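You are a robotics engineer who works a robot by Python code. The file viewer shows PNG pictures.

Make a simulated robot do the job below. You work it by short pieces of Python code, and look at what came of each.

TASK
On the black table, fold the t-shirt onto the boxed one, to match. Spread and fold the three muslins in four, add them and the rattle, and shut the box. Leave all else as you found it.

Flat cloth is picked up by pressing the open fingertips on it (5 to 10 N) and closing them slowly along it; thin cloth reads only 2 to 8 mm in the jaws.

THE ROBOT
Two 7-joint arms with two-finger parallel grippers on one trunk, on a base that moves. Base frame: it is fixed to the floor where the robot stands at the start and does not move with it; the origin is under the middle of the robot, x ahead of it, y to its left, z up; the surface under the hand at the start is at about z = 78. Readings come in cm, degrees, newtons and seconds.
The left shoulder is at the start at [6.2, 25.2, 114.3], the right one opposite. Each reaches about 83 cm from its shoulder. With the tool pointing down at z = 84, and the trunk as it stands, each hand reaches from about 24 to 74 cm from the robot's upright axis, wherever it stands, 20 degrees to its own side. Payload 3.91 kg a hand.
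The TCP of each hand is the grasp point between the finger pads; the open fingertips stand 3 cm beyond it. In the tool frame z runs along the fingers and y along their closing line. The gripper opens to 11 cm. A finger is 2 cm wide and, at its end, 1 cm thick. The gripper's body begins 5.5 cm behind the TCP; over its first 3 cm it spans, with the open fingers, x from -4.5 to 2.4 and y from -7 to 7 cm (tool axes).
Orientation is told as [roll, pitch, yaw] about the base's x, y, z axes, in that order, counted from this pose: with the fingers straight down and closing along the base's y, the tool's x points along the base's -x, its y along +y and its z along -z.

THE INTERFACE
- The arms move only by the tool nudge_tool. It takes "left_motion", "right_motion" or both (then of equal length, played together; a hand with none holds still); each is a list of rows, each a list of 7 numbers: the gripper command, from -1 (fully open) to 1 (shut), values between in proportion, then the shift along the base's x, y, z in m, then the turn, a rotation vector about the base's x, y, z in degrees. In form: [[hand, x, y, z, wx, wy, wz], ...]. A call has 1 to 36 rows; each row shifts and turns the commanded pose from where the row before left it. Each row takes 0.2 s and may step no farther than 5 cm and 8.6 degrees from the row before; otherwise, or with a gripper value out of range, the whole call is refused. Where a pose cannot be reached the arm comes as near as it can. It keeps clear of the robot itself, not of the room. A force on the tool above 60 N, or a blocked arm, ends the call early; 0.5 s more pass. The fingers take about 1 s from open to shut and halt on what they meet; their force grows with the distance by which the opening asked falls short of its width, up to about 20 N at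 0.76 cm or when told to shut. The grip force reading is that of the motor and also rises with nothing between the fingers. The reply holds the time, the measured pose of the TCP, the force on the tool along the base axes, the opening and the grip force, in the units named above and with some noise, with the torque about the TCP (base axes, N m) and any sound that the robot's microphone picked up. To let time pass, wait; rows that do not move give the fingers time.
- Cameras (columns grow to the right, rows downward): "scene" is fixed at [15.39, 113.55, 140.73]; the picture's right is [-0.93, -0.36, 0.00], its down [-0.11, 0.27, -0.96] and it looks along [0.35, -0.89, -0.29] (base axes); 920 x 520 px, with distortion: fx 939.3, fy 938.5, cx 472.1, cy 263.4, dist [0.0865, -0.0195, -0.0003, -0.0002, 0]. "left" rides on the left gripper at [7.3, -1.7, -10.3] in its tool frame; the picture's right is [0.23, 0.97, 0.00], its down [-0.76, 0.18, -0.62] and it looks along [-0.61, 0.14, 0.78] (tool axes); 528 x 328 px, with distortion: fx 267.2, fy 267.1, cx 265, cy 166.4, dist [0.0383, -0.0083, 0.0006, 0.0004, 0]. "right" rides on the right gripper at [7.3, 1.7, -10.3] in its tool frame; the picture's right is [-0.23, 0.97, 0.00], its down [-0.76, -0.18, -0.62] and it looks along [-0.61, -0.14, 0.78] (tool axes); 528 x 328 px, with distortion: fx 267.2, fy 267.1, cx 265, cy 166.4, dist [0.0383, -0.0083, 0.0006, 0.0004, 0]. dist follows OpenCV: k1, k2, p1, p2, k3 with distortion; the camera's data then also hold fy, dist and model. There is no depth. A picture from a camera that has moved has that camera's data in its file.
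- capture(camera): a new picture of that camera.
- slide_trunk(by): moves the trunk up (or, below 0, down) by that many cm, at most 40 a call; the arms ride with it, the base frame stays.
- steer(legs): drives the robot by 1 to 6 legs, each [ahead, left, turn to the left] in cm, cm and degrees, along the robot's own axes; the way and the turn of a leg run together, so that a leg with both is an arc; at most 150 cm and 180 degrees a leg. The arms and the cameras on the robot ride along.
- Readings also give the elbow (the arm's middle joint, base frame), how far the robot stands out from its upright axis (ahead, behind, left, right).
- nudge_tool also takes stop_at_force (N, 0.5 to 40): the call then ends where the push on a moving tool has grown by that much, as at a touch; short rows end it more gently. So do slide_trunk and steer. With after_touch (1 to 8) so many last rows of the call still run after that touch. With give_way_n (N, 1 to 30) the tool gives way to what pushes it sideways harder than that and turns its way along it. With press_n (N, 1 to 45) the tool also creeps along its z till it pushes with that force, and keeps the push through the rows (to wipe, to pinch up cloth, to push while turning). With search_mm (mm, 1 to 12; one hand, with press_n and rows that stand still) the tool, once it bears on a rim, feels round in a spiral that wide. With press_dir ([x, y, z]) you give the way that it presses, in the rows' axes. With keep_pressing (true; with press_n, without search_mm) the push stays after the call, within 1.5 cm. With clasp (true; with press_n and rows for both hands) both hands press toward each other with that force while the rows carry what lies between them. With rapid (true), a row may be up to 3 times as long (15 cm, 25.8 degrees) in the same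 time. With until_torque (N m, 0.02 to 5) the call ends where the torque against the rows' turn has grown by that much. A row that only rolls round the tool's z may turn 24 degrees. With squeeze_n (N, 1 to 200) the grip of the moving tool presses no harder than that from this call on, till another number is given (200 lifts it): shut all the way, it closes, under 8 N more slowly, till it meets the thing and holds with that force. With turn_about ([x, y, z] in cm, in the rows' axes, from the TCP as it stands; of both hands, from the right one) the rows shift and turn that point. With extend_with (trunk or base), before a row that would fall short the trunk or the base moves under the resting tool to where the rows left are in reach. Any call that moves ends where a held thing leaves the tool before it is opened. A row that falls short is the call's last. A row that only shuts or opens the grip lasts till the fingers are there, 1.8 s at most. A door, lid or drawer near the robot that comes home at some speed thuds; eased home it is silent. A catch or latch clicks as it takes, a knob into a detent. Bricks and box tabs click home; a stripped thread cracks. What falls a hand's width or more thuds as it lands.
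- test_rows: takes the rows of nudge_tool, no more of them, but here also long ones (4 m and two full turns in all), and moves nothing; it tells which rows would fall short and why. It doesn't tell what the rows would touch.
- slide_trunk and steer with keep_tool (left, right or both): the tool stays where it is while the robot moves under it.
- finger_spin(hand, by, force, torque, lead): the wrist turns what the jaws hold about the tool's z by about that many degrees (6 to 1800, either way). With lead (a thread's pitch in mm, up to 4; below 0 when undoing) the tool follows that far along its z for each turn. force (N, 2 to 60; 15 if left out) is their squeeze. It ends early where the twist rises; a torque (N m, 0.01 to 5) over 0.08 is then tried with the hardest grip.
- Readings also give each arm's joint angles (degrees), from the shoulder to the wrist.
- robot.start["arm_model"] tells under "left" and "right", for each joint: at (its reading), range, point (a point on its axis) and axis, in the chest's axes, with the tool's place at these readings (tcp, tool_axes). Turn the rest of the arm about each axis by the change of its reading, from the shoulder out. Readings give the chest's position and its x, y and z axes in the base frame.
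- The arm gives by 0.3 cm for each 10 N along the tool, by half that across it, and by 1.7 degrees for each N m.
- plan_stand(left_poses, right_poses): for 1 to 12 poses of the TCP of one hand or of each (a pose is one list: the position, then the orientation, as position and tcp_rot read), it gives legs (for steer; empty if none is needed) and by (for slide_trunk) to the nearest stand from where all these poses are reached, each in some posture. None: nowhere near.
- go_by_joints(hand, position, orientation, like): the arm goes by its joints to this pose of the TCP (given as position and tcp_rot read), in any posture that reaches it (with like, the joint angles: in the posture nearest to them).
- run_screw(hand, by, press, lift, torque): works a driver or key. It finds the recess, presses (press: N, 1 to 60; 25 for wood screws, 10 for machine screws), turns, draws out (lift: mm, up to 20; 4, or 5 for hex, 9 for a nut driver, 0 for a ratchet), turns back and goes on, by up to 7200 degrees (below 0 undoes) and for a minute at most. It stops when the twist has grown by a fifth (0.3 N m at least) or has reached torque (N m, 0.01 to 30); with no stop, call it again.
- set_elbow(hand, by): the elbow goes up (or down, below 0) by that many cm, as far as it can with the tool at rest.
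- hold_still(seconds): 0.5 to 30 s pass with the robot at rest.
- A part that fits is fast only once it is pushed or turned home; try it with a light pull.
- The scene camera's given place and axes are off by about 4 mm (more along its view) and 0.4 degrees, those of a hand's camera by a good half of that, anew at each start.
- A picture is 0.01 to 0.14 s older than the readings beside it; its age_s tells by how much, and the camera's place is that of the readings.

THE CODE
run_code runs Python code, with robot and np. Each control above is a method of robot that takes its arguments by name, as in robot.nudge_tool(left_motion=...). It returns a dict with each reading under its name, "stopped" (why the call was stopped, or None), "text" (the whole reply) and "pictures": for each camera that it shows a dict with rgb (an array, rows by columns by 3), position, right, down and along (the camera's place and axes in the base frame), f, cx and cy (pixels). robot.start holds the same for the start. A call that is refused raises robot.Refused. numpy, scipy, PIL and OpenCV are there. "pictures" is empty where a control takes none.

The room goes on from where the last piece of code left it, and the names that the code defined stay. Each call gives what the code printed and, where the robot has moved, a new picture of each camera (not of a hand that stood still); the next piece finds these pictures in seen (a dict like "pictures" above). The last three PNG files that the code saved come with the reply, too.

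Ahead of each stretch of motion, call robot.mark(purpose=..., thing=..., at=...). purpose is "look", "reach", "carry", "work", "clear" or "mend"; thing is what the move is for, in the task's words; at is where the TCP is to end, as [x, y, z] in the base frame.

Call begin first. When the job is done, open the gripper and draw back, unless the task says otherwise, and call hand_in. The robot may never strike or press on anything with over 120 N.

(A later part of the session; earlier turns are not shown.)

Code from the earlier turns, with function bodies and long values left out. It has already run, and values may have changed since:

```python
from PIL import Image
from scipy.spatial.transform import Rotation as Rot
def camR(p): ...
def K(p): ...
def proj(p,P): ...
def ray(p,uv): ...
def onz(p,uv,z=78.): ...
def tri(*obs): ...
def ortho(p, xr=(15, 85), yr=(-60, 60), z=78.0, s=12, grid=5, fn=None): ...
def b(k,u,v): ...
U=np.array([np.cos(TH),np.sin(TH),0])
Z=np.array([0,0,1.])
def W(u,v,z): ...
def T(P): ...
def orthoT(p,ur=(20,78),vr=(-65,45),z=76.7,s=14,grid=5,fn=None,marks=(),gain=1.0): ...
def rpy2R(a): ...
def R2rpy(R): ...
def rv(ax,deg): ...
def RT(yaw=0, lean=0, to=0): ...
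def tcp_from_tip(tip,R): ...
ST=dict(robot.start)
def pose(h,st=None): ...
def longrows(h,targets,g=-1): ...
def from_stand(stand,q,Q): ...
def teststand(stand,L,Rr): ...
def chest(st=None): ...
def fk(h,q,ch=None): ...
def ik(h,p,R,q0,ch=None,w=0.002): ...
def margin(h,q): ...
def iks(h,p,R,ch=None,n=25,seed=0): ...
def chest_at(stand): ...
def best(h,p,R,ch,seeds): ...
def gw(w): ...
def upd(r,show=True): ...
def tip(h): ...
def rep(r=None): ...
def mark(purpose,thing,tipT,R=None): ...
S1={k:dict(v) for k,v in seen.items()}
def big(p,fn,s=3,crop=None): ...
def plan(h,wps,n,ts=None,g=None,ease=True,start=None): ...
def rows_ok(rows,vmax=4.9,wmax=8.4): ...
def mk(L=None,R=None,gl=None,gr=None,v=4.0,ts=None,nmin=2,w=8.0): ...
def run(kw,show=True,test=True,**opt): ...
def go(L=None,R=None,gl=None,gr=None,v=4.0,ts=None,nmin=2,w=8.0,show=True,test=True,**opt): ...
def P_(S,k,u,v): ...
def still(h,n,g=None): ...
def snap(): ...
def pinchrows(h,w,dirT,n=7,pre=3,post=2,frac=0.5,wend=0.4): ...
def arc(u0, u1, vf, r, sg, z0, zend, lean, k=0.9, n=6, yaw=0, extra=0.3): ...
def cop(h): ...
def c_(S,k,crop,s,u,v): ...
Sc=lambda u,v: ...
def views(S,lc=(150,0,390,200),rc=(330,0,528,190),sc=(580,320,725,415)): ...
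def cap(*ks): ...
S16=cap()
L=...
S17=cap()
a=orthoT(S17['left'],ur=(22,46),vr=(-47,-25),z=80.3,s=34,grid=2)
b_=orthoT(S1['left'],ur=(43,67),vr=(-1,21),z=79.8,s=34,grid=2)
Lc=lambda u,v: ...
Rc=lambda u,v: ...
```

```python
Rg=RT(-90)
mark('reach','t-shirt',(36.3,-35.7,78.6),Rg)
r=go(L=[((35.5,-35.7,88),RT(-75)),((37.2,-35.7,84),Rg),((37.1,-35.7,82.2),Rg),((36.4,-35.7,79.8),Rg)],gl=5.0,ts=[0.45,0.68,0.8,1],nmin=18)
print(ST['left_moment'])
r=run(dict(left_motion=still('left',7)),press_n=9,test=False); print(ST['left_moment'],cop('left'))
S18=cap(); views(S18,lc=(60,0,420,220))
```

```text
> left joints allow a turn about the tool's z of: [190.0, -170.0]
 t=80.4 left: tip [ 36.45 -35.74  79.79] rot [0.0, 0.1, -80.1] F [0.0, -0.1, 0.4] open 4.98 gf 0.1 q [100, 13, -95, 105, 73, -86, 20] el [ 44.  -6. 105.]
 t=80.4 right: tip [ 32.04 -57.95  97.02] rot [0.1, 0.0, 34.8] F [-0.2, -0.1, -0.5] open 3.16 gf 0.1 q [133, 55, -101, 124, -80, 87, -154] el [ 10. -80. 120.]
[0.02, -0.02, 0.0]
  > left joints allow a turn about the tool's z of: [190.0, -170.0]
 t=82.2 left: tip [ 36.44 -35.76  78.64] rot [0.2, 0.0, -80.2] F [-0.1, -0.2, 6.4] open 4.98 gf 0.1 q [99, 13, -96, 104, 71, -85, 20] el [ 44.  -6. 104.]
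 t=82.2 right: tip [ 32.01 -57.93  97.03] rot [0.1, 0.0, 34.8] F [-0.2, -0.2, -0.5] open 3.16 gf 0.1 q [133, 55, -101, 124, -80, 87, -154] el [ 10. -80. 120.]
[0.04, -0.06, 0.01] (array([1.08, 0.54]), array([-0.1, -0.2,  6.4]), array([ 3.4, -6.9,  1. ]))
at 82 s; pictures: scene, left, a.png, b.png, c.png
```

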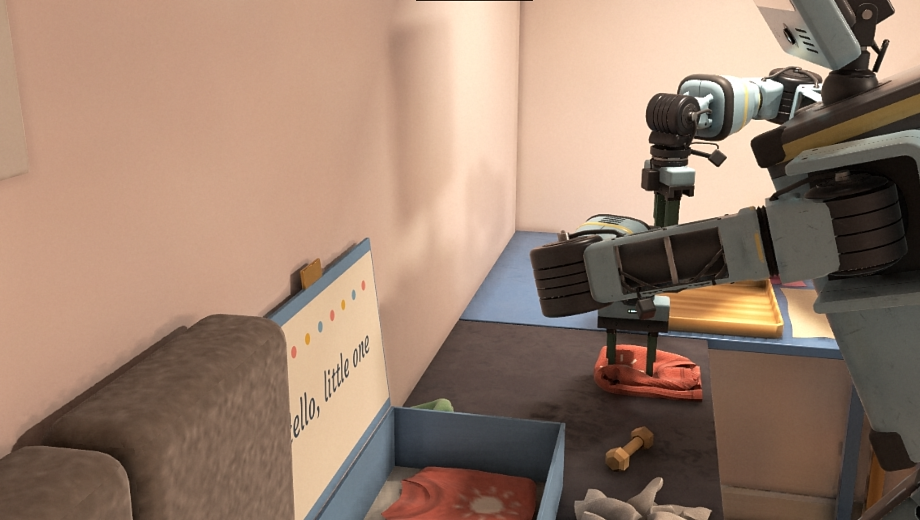

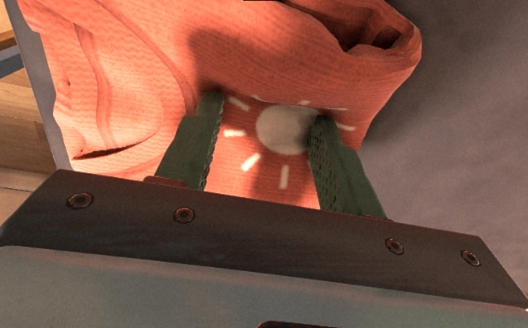

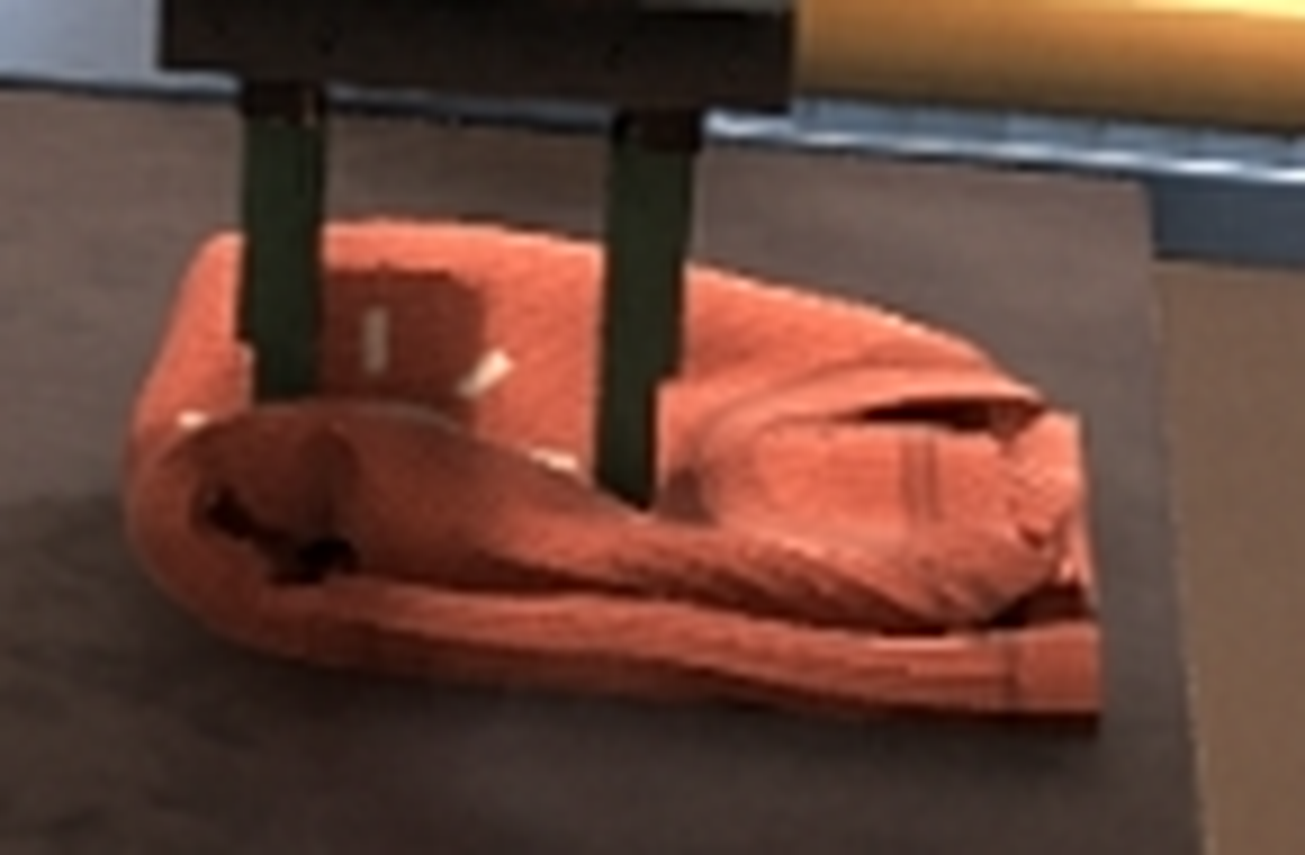

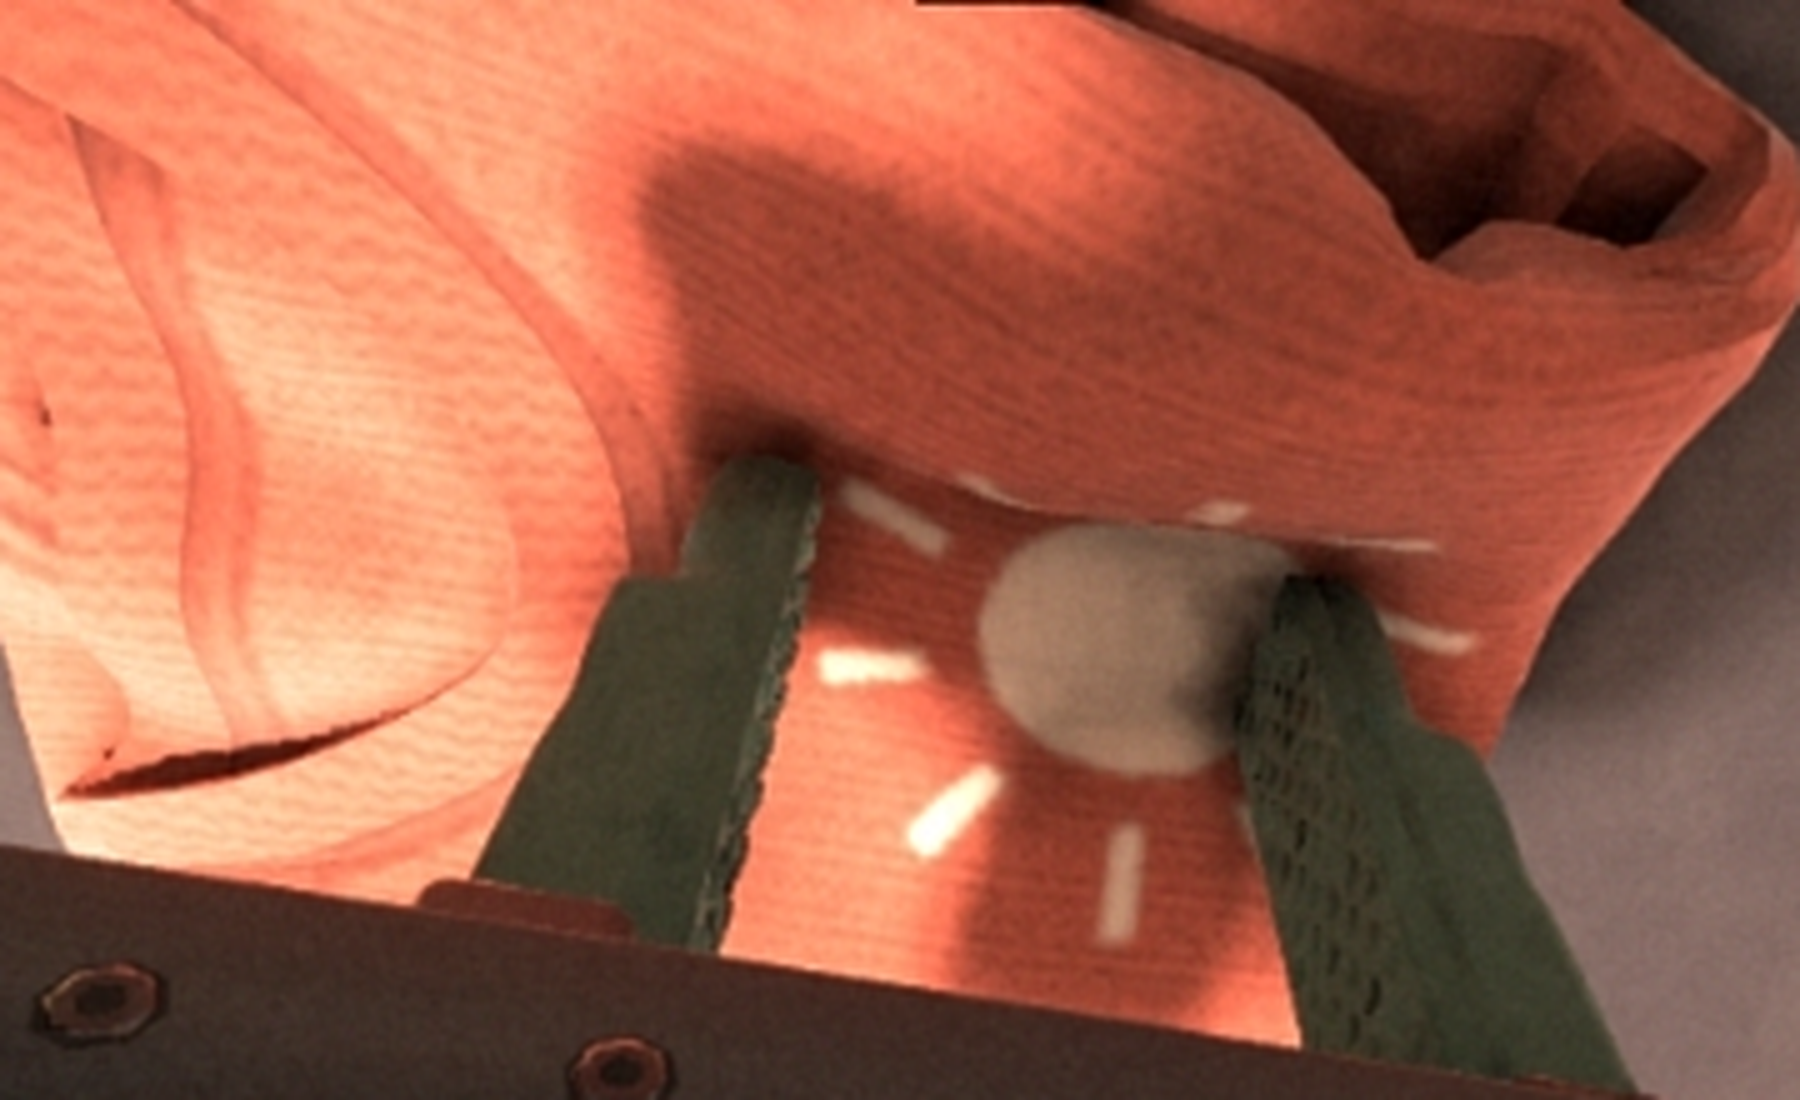

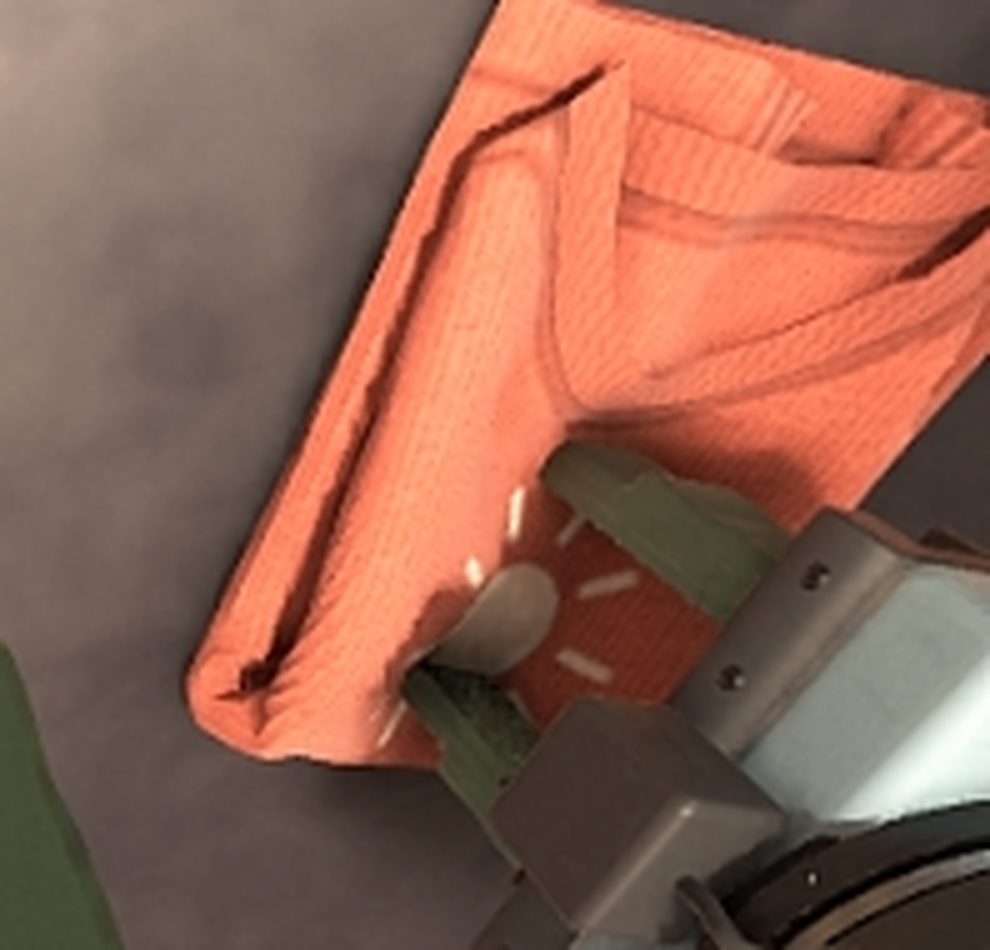

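```python
mark('work','t-shirt',(35,-35.7,78.6),Rg)
rows=still('left',2)
d=-U*0.2/100
for i in range(1,9): rows.append([gw(5.0-0.4*i),float(d[0]),float(d[1]),0,0,0,0])
for w in (1.3,0.8,0,0,0): rows.append([gw(w),0,0,0,0,0,0])
r=run(dict(left_motion=rows),press_n=10,test=False); print(ST['left_moment'],cop('left'))
S19=cap(); views(S19,lc=(60,0,420,220))
```

```text
> left joints allow a turn about the tool's z of: [200.0, -170.0]
 t=86.1 left: tip [ 34.89 -35.79  78.59] rot [0.3, -0.3, -80.2] F [1.9, 0.6, 9.5] open 0.8 gf 13.9 q [99, 12, -96, 106, 70, -86, 22] el [ 44.  -6. 104.]
 t=86.1 right: tip [ 32.02 -57.94  97.03] rot [0.1, 0.0, 34.8] F [-0.2, -0.1, -0.5] open 3.16 gf 0.0 q [133, 55, -101, 124, -80, 87, -154] el [ 10. -80. 120.]
[0.03, -0.1, 0.02] (array([0.45, 0.06]), array([2. , 0.3, 9.5]), array([ 0.6, -4.3,  2. ]))
at 86 s; pictures: scene, left, a.png, b.png, c.png
```

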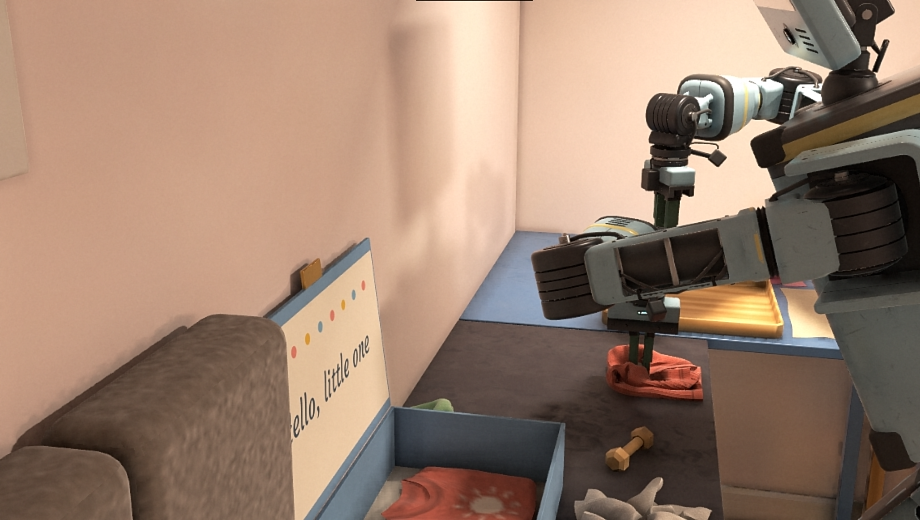

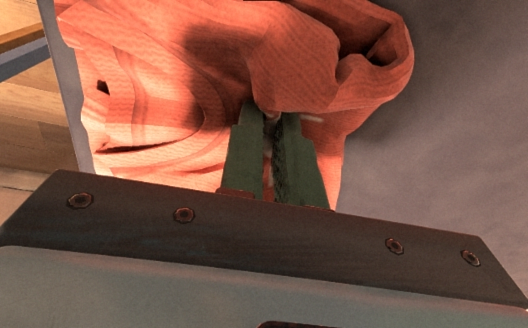

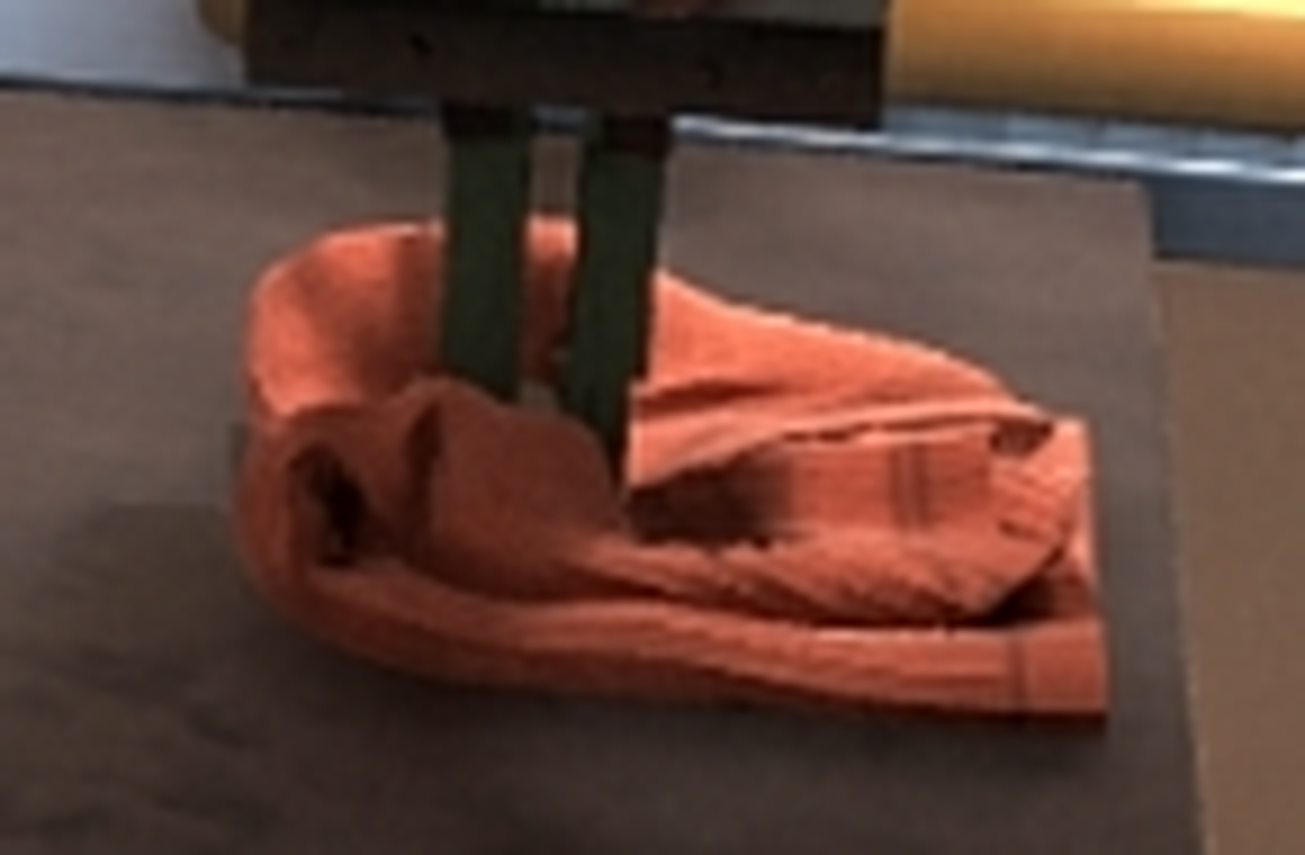

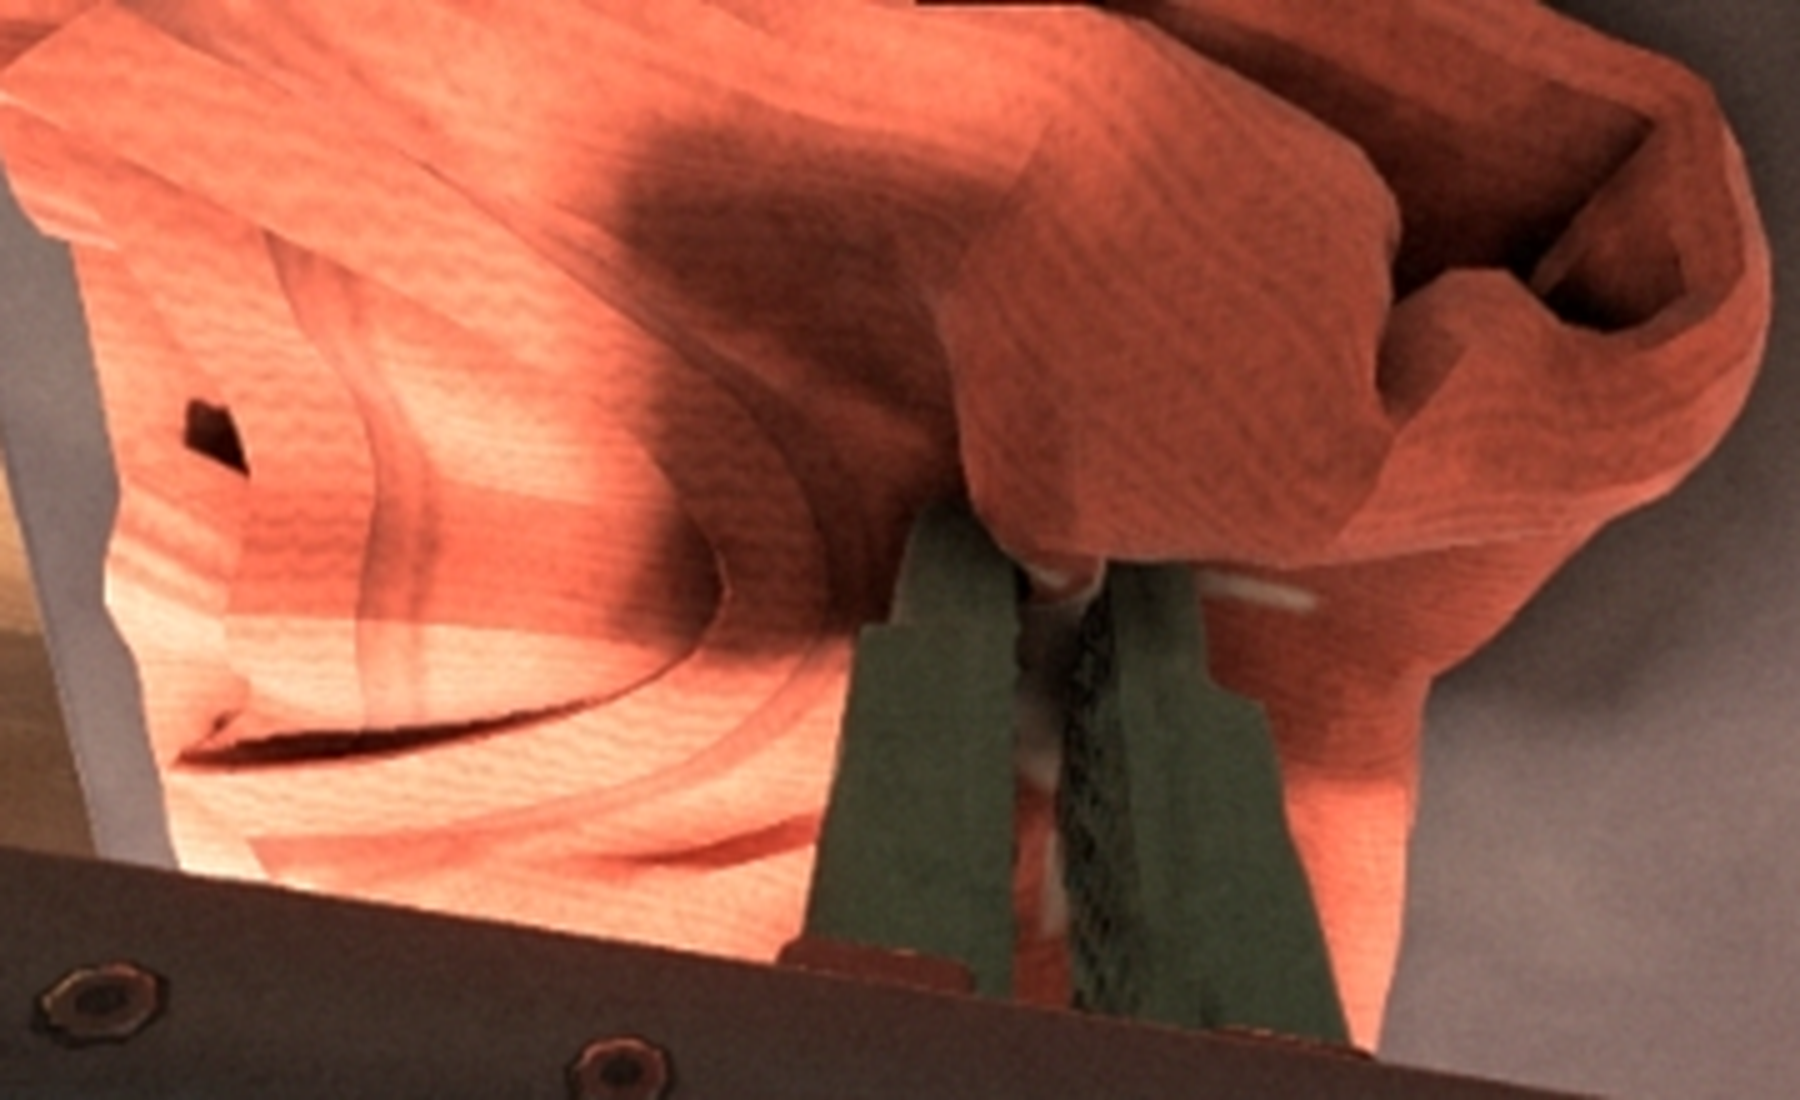

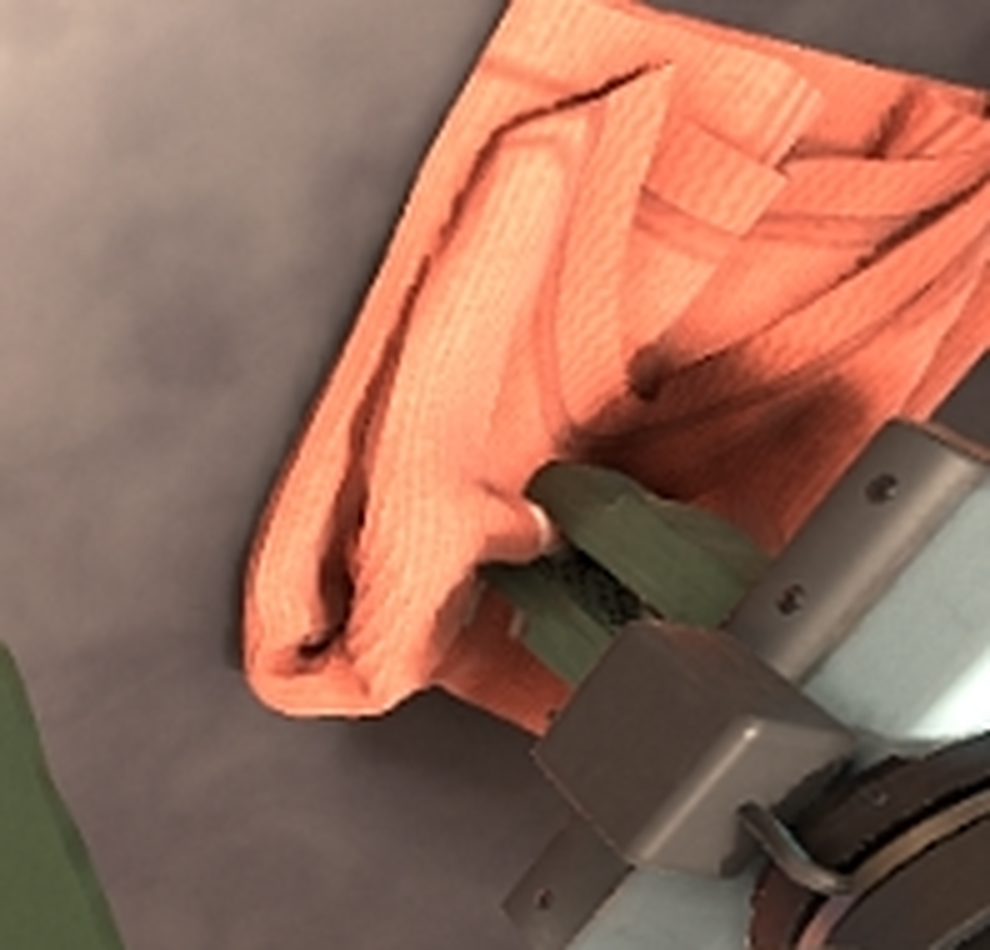

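```python
a=orthoT(S18['left'],ur=(22,46),vr=(-46,-28),z=78.6,s=36,grid=2)
b_=orthoT(S19['left'],ur=(22,46),vr=(-46,-28),z=78.6,s=36,grid=2)
Image.fromarray(np.hstack([a,b_])).save('a.png')
```

```text
at 86 s; pictures: a.png
```

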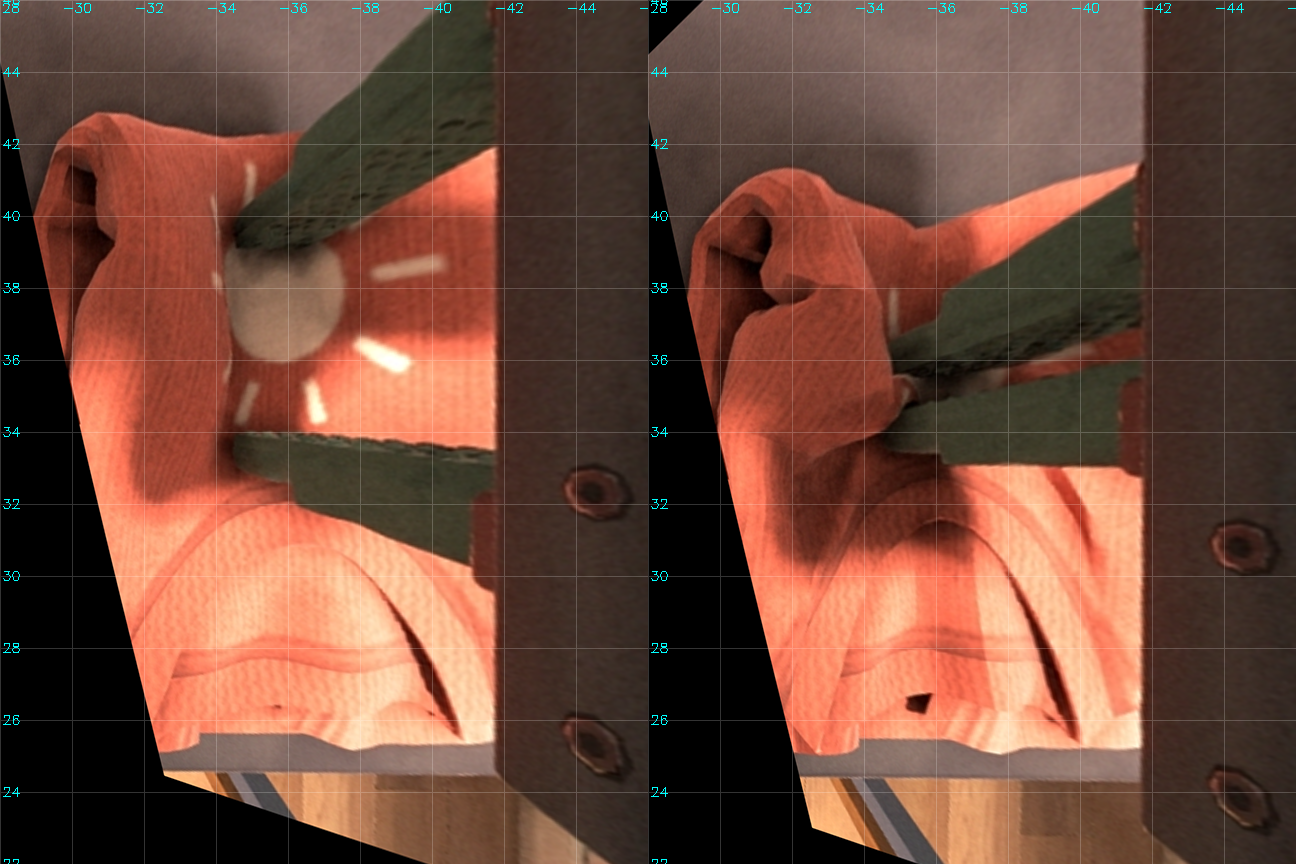

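```python
mark('mend','t-shirt',(36.45,-35.75,78.6),Rg)
rows=[]; d=U*1.55/9/100
for i in range(1,10): rows.append([gw(0.8+4.2*i/9),float(d[0]),float(d[1]),0,0,0,0])
rows+=[[gw(5.0),0,0,0,0,0,0]]*2
r=run(dict(left_motion=rows),press_n=8,test=False)
Rg2=RT(-90,6,180)
r=go(L=[((36.6,-35.7,83.2),Rg),((40.9,-35.7,84.2),Rg2)],gl=[(0,5),(0.5,5),(1,5.6)],v=2.0)
S20=cap(); views(S20,lc=(60,0,420,220))
```

```text
> left joints allow a turn about the tool's z of: [190.0, -170.0]
 t=88.6 left: tip [ 36.27 -35.73  78.5 ] rot [0.0, -0.2, -80.4] F [-1.7, -1.2, 6.7] open 4.91 gf 0.0 q [99, 13, -96, 104, 71, -85, 20] el [ 44.  -6. 104.]
 t=88.6 right: tip [ 32.   -57.94  97.05] rot [0.1, 0.0, 34.8] F [-0.2, -0.1, -0.5] open 3.16 gf 0.0 q [133, 55, -101, 124, -80, 87, -154] el [ 10. -80. 120.]
  > left joints allow a turn about the tool's z of: [180.0, -170.0]
 t=90.4 left: tip [ 41.01 -35.65  83.88] rot [-6.0, 0.3, -79.8] F [-0.2, -0.2, -0.3] open 5.44 gf 0.0 q [102, 15, -88, 97, 82, -89, 8] el [ 45.  -5. 107.]
 t=90.4 right: tip [ 32.04 -57.95  97.03] rot [0.1, 0.0, 34.8] F [-0.2, -0.3, -0.5] open 3.16 gf 0.0 q [133, 55, -101, 124, -80, 87, -154] el [ 10. -80. 120.]
at 90 s; pictures: scene, left, a.png, b.png, c.png
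```

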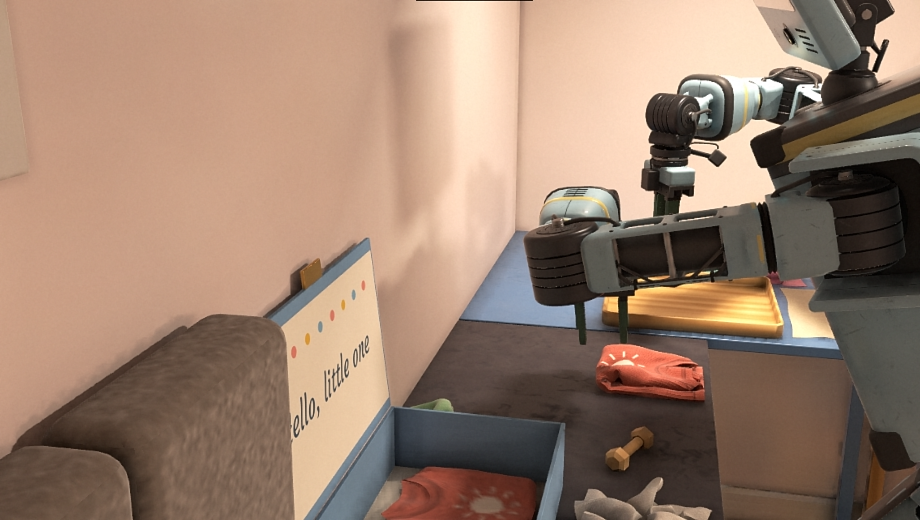

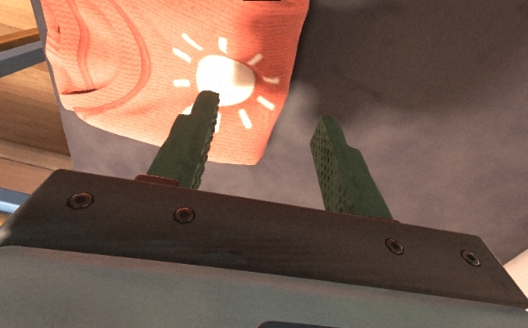

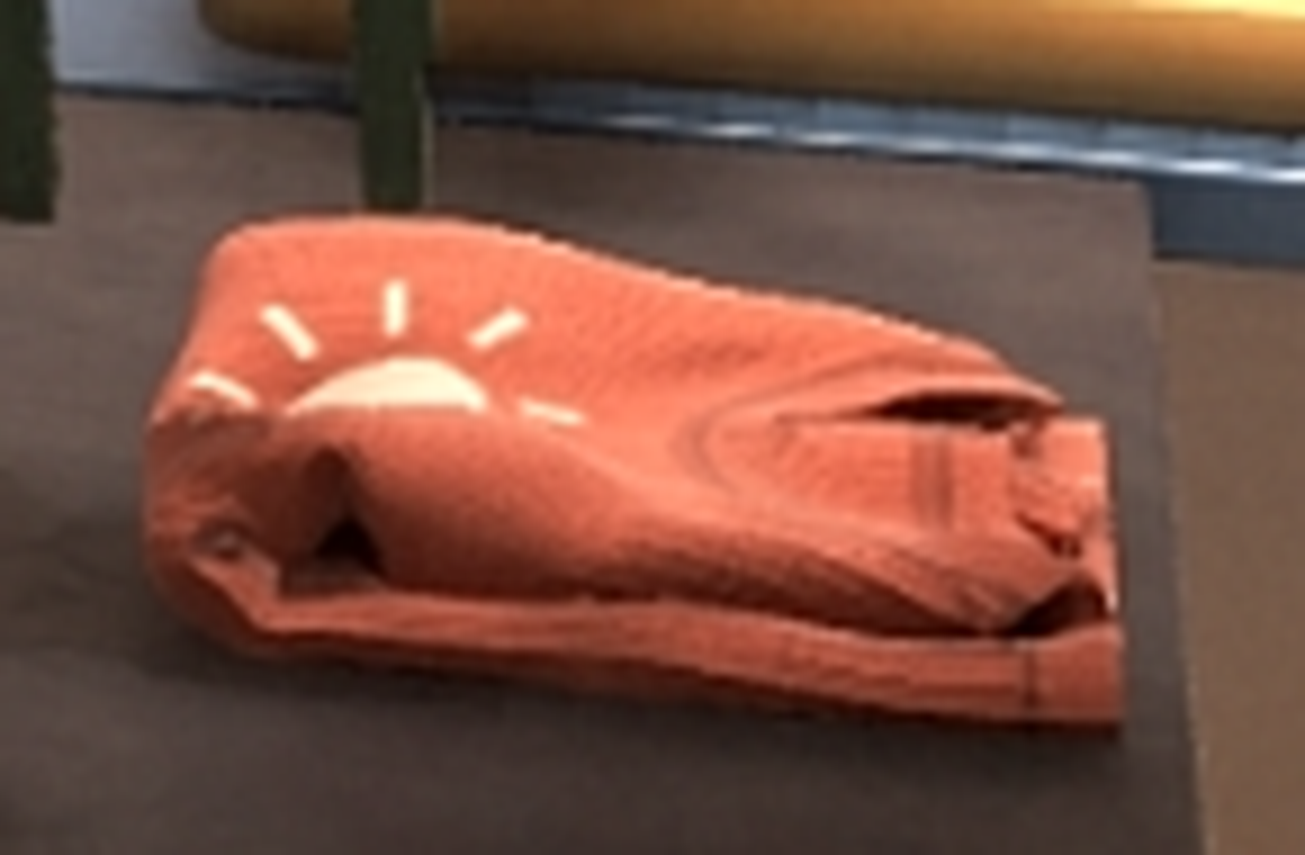

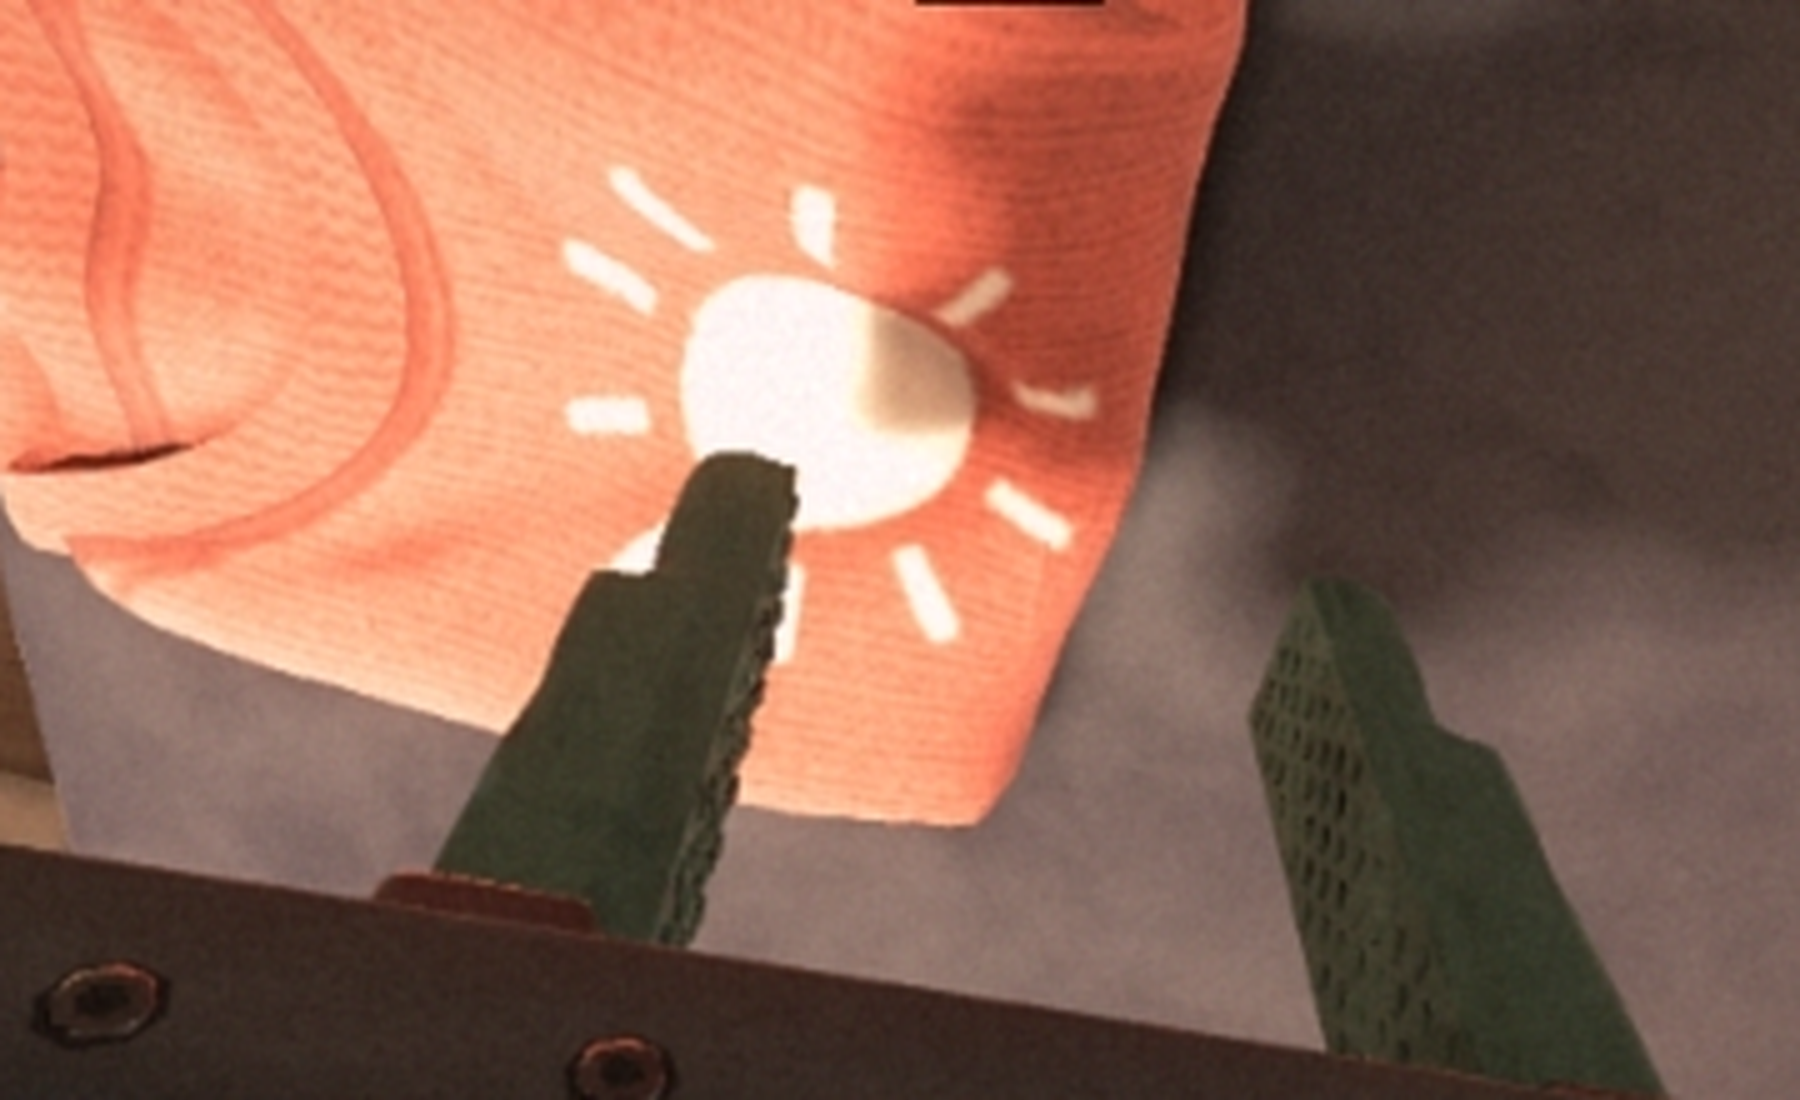

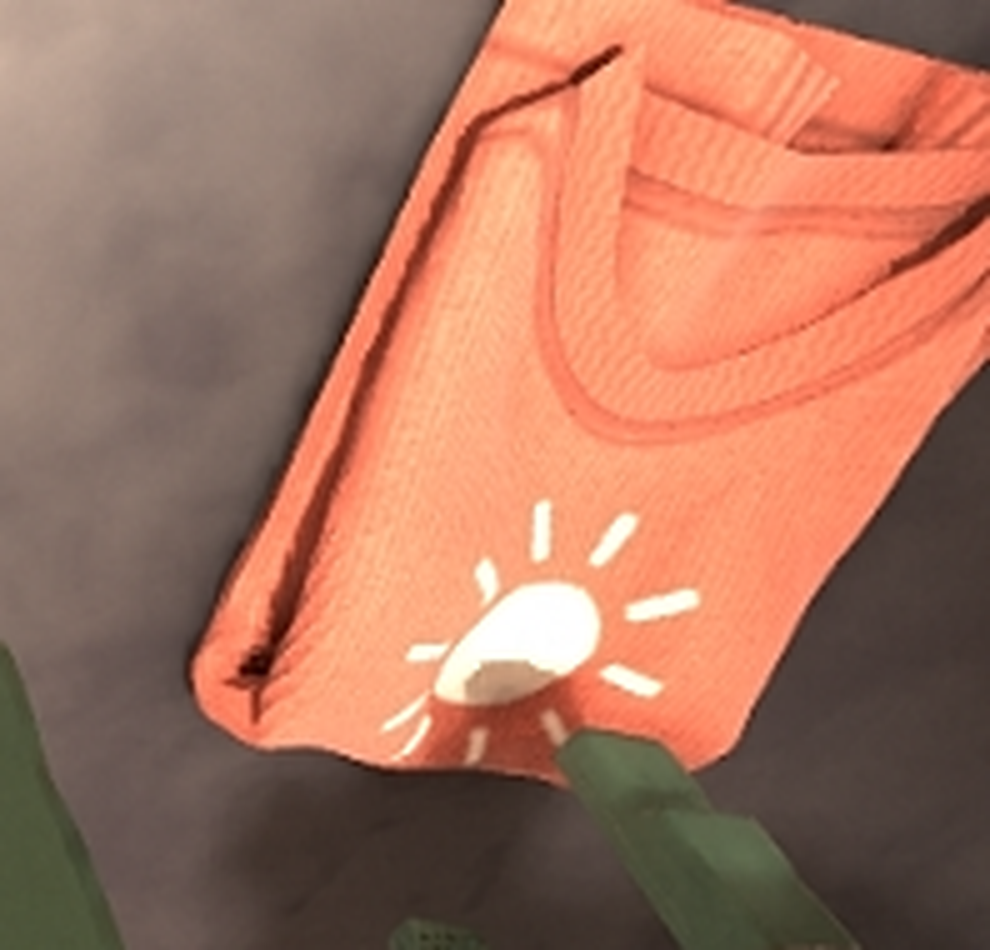

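```python
print(T(onz(*c_(S20,'left',(60,0),5,1150,420),79.5)))
def edgeclamp(h,pin,dirdeg,yaw,w0,wend,l0,l1,zpin,n=9,pre=2,post=3):
    """pin: (u,v) of the pinning fingertip's inner corner; dirdeg: table direction from the free edge toward the cloth"""
    dv=np.array([np.cos(np.radians(dirdeg)),np.sin(np.radians(dirdeg)),0]); wps=[]; ws=[]
    for i in range(n+1):
        f=i/n; w=w0+(wend-w0)*f; l=l0+(l1-l0)*f*f
        c=np.array([pin[0],pin[1],zpin])+w/2*(-dv*np.cos(np.radians(l))-Z*np.sin(np.radians(l)))
        wps.append((tuple(c),RT(yaw,l,dirdeg))); ws.append(w)
    return wps,ws
def rel_rows(wps,ws,pre=0,post=0):
    rows=[[gw(ws[0]),0,0,0,0,0,0] for _ in range(pre)]
    for (a,A),(b_,B),w in zip(wps[:-1],wps[1:],ws[1:]):
        d=tcp_from_tip(W(*b_),B)-tcp_from_tip(W(*a),A)
        rows.append([float(x) for x in [gw(w)]+list(d/100)+list(np.degrees(Rot.from_matrix(B@A.T).as_rotvec()))])
    return rows+[[1.,0,0,0,0,0,0] for _ in range(post)]
wps,ws=edgeclamp('left',(37.6,-35.7),180,-90,5.5,1.3,6,15,78.6)
c0=np.array(wps[0][0])
mark('reach','t-shirt',c0,wps[0][1])
r=go(L=[(c0+[0.3,0,3],wps[0][1]),(c0+[0.05,0,0.5],wps[0][1])],gl=5.5,v=1.8)
r=run(dict(left_motion=still('left',5)),press_n=6,test=False); print(ST['left_moment'],cop('left'))
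S21=cap(); views(S21,lc=(60,0,420,220))
```

```text
[ 42.02742593 -34.60377043  79.5       ]
  > left joints allow a turn about the tool's z of: [180.0, -180.0]
 t=91.9 left: tip [ 40.38 -35.64  78.87] rot [-5.9, 0.3, -79.8] F [0.1, -0.3, 0.5] open 5.44 gf 0.0 q [98, 15, -92, 95, 78, -85, 8] el [ 44.  -5. 104.]
 t=91.9 right: tip [ 32.04 -57.95  97.03] rot [0.1, 0.0, 34.8] F [-0.2, -0.2, -0.5] open 3.16 gf 0.2 q [133, 55, -101, 124, -80, 87, -154] el [ 10. -80. 120.]
  > left joints allow a turn about the tool's z of: [180.0, -180.0]
 t=93.4 left: tip [ 40.37 -35.68  78.2 ] rot [-6.1, 0.3, -79.8] F [-0.4, 0.1, 4.5] open 5.46 gf 0.5 q [98, 14, -92, 94, 78, -84, 7] el [ 44.  -5. 104.]
 t=93.4 right: tip [ 32.02 -57.94  97.03] rot [0.1, 0.0, 34.8] F [-0.1, -0.1, -0.5] open 3.16 gf 0.0 q [133, 55, -101, 124, -80, 87, -154] el [ 10. -80. 120.]
[0.04, 0.12, 0.0] (array([-1.9 ,  1.21]), array([-0.4,  0.2,  4.5]), array([5.5, 8.6, 0. ]))
at 93 s; pictures: scene, left, a.png, b.png, c.png
```

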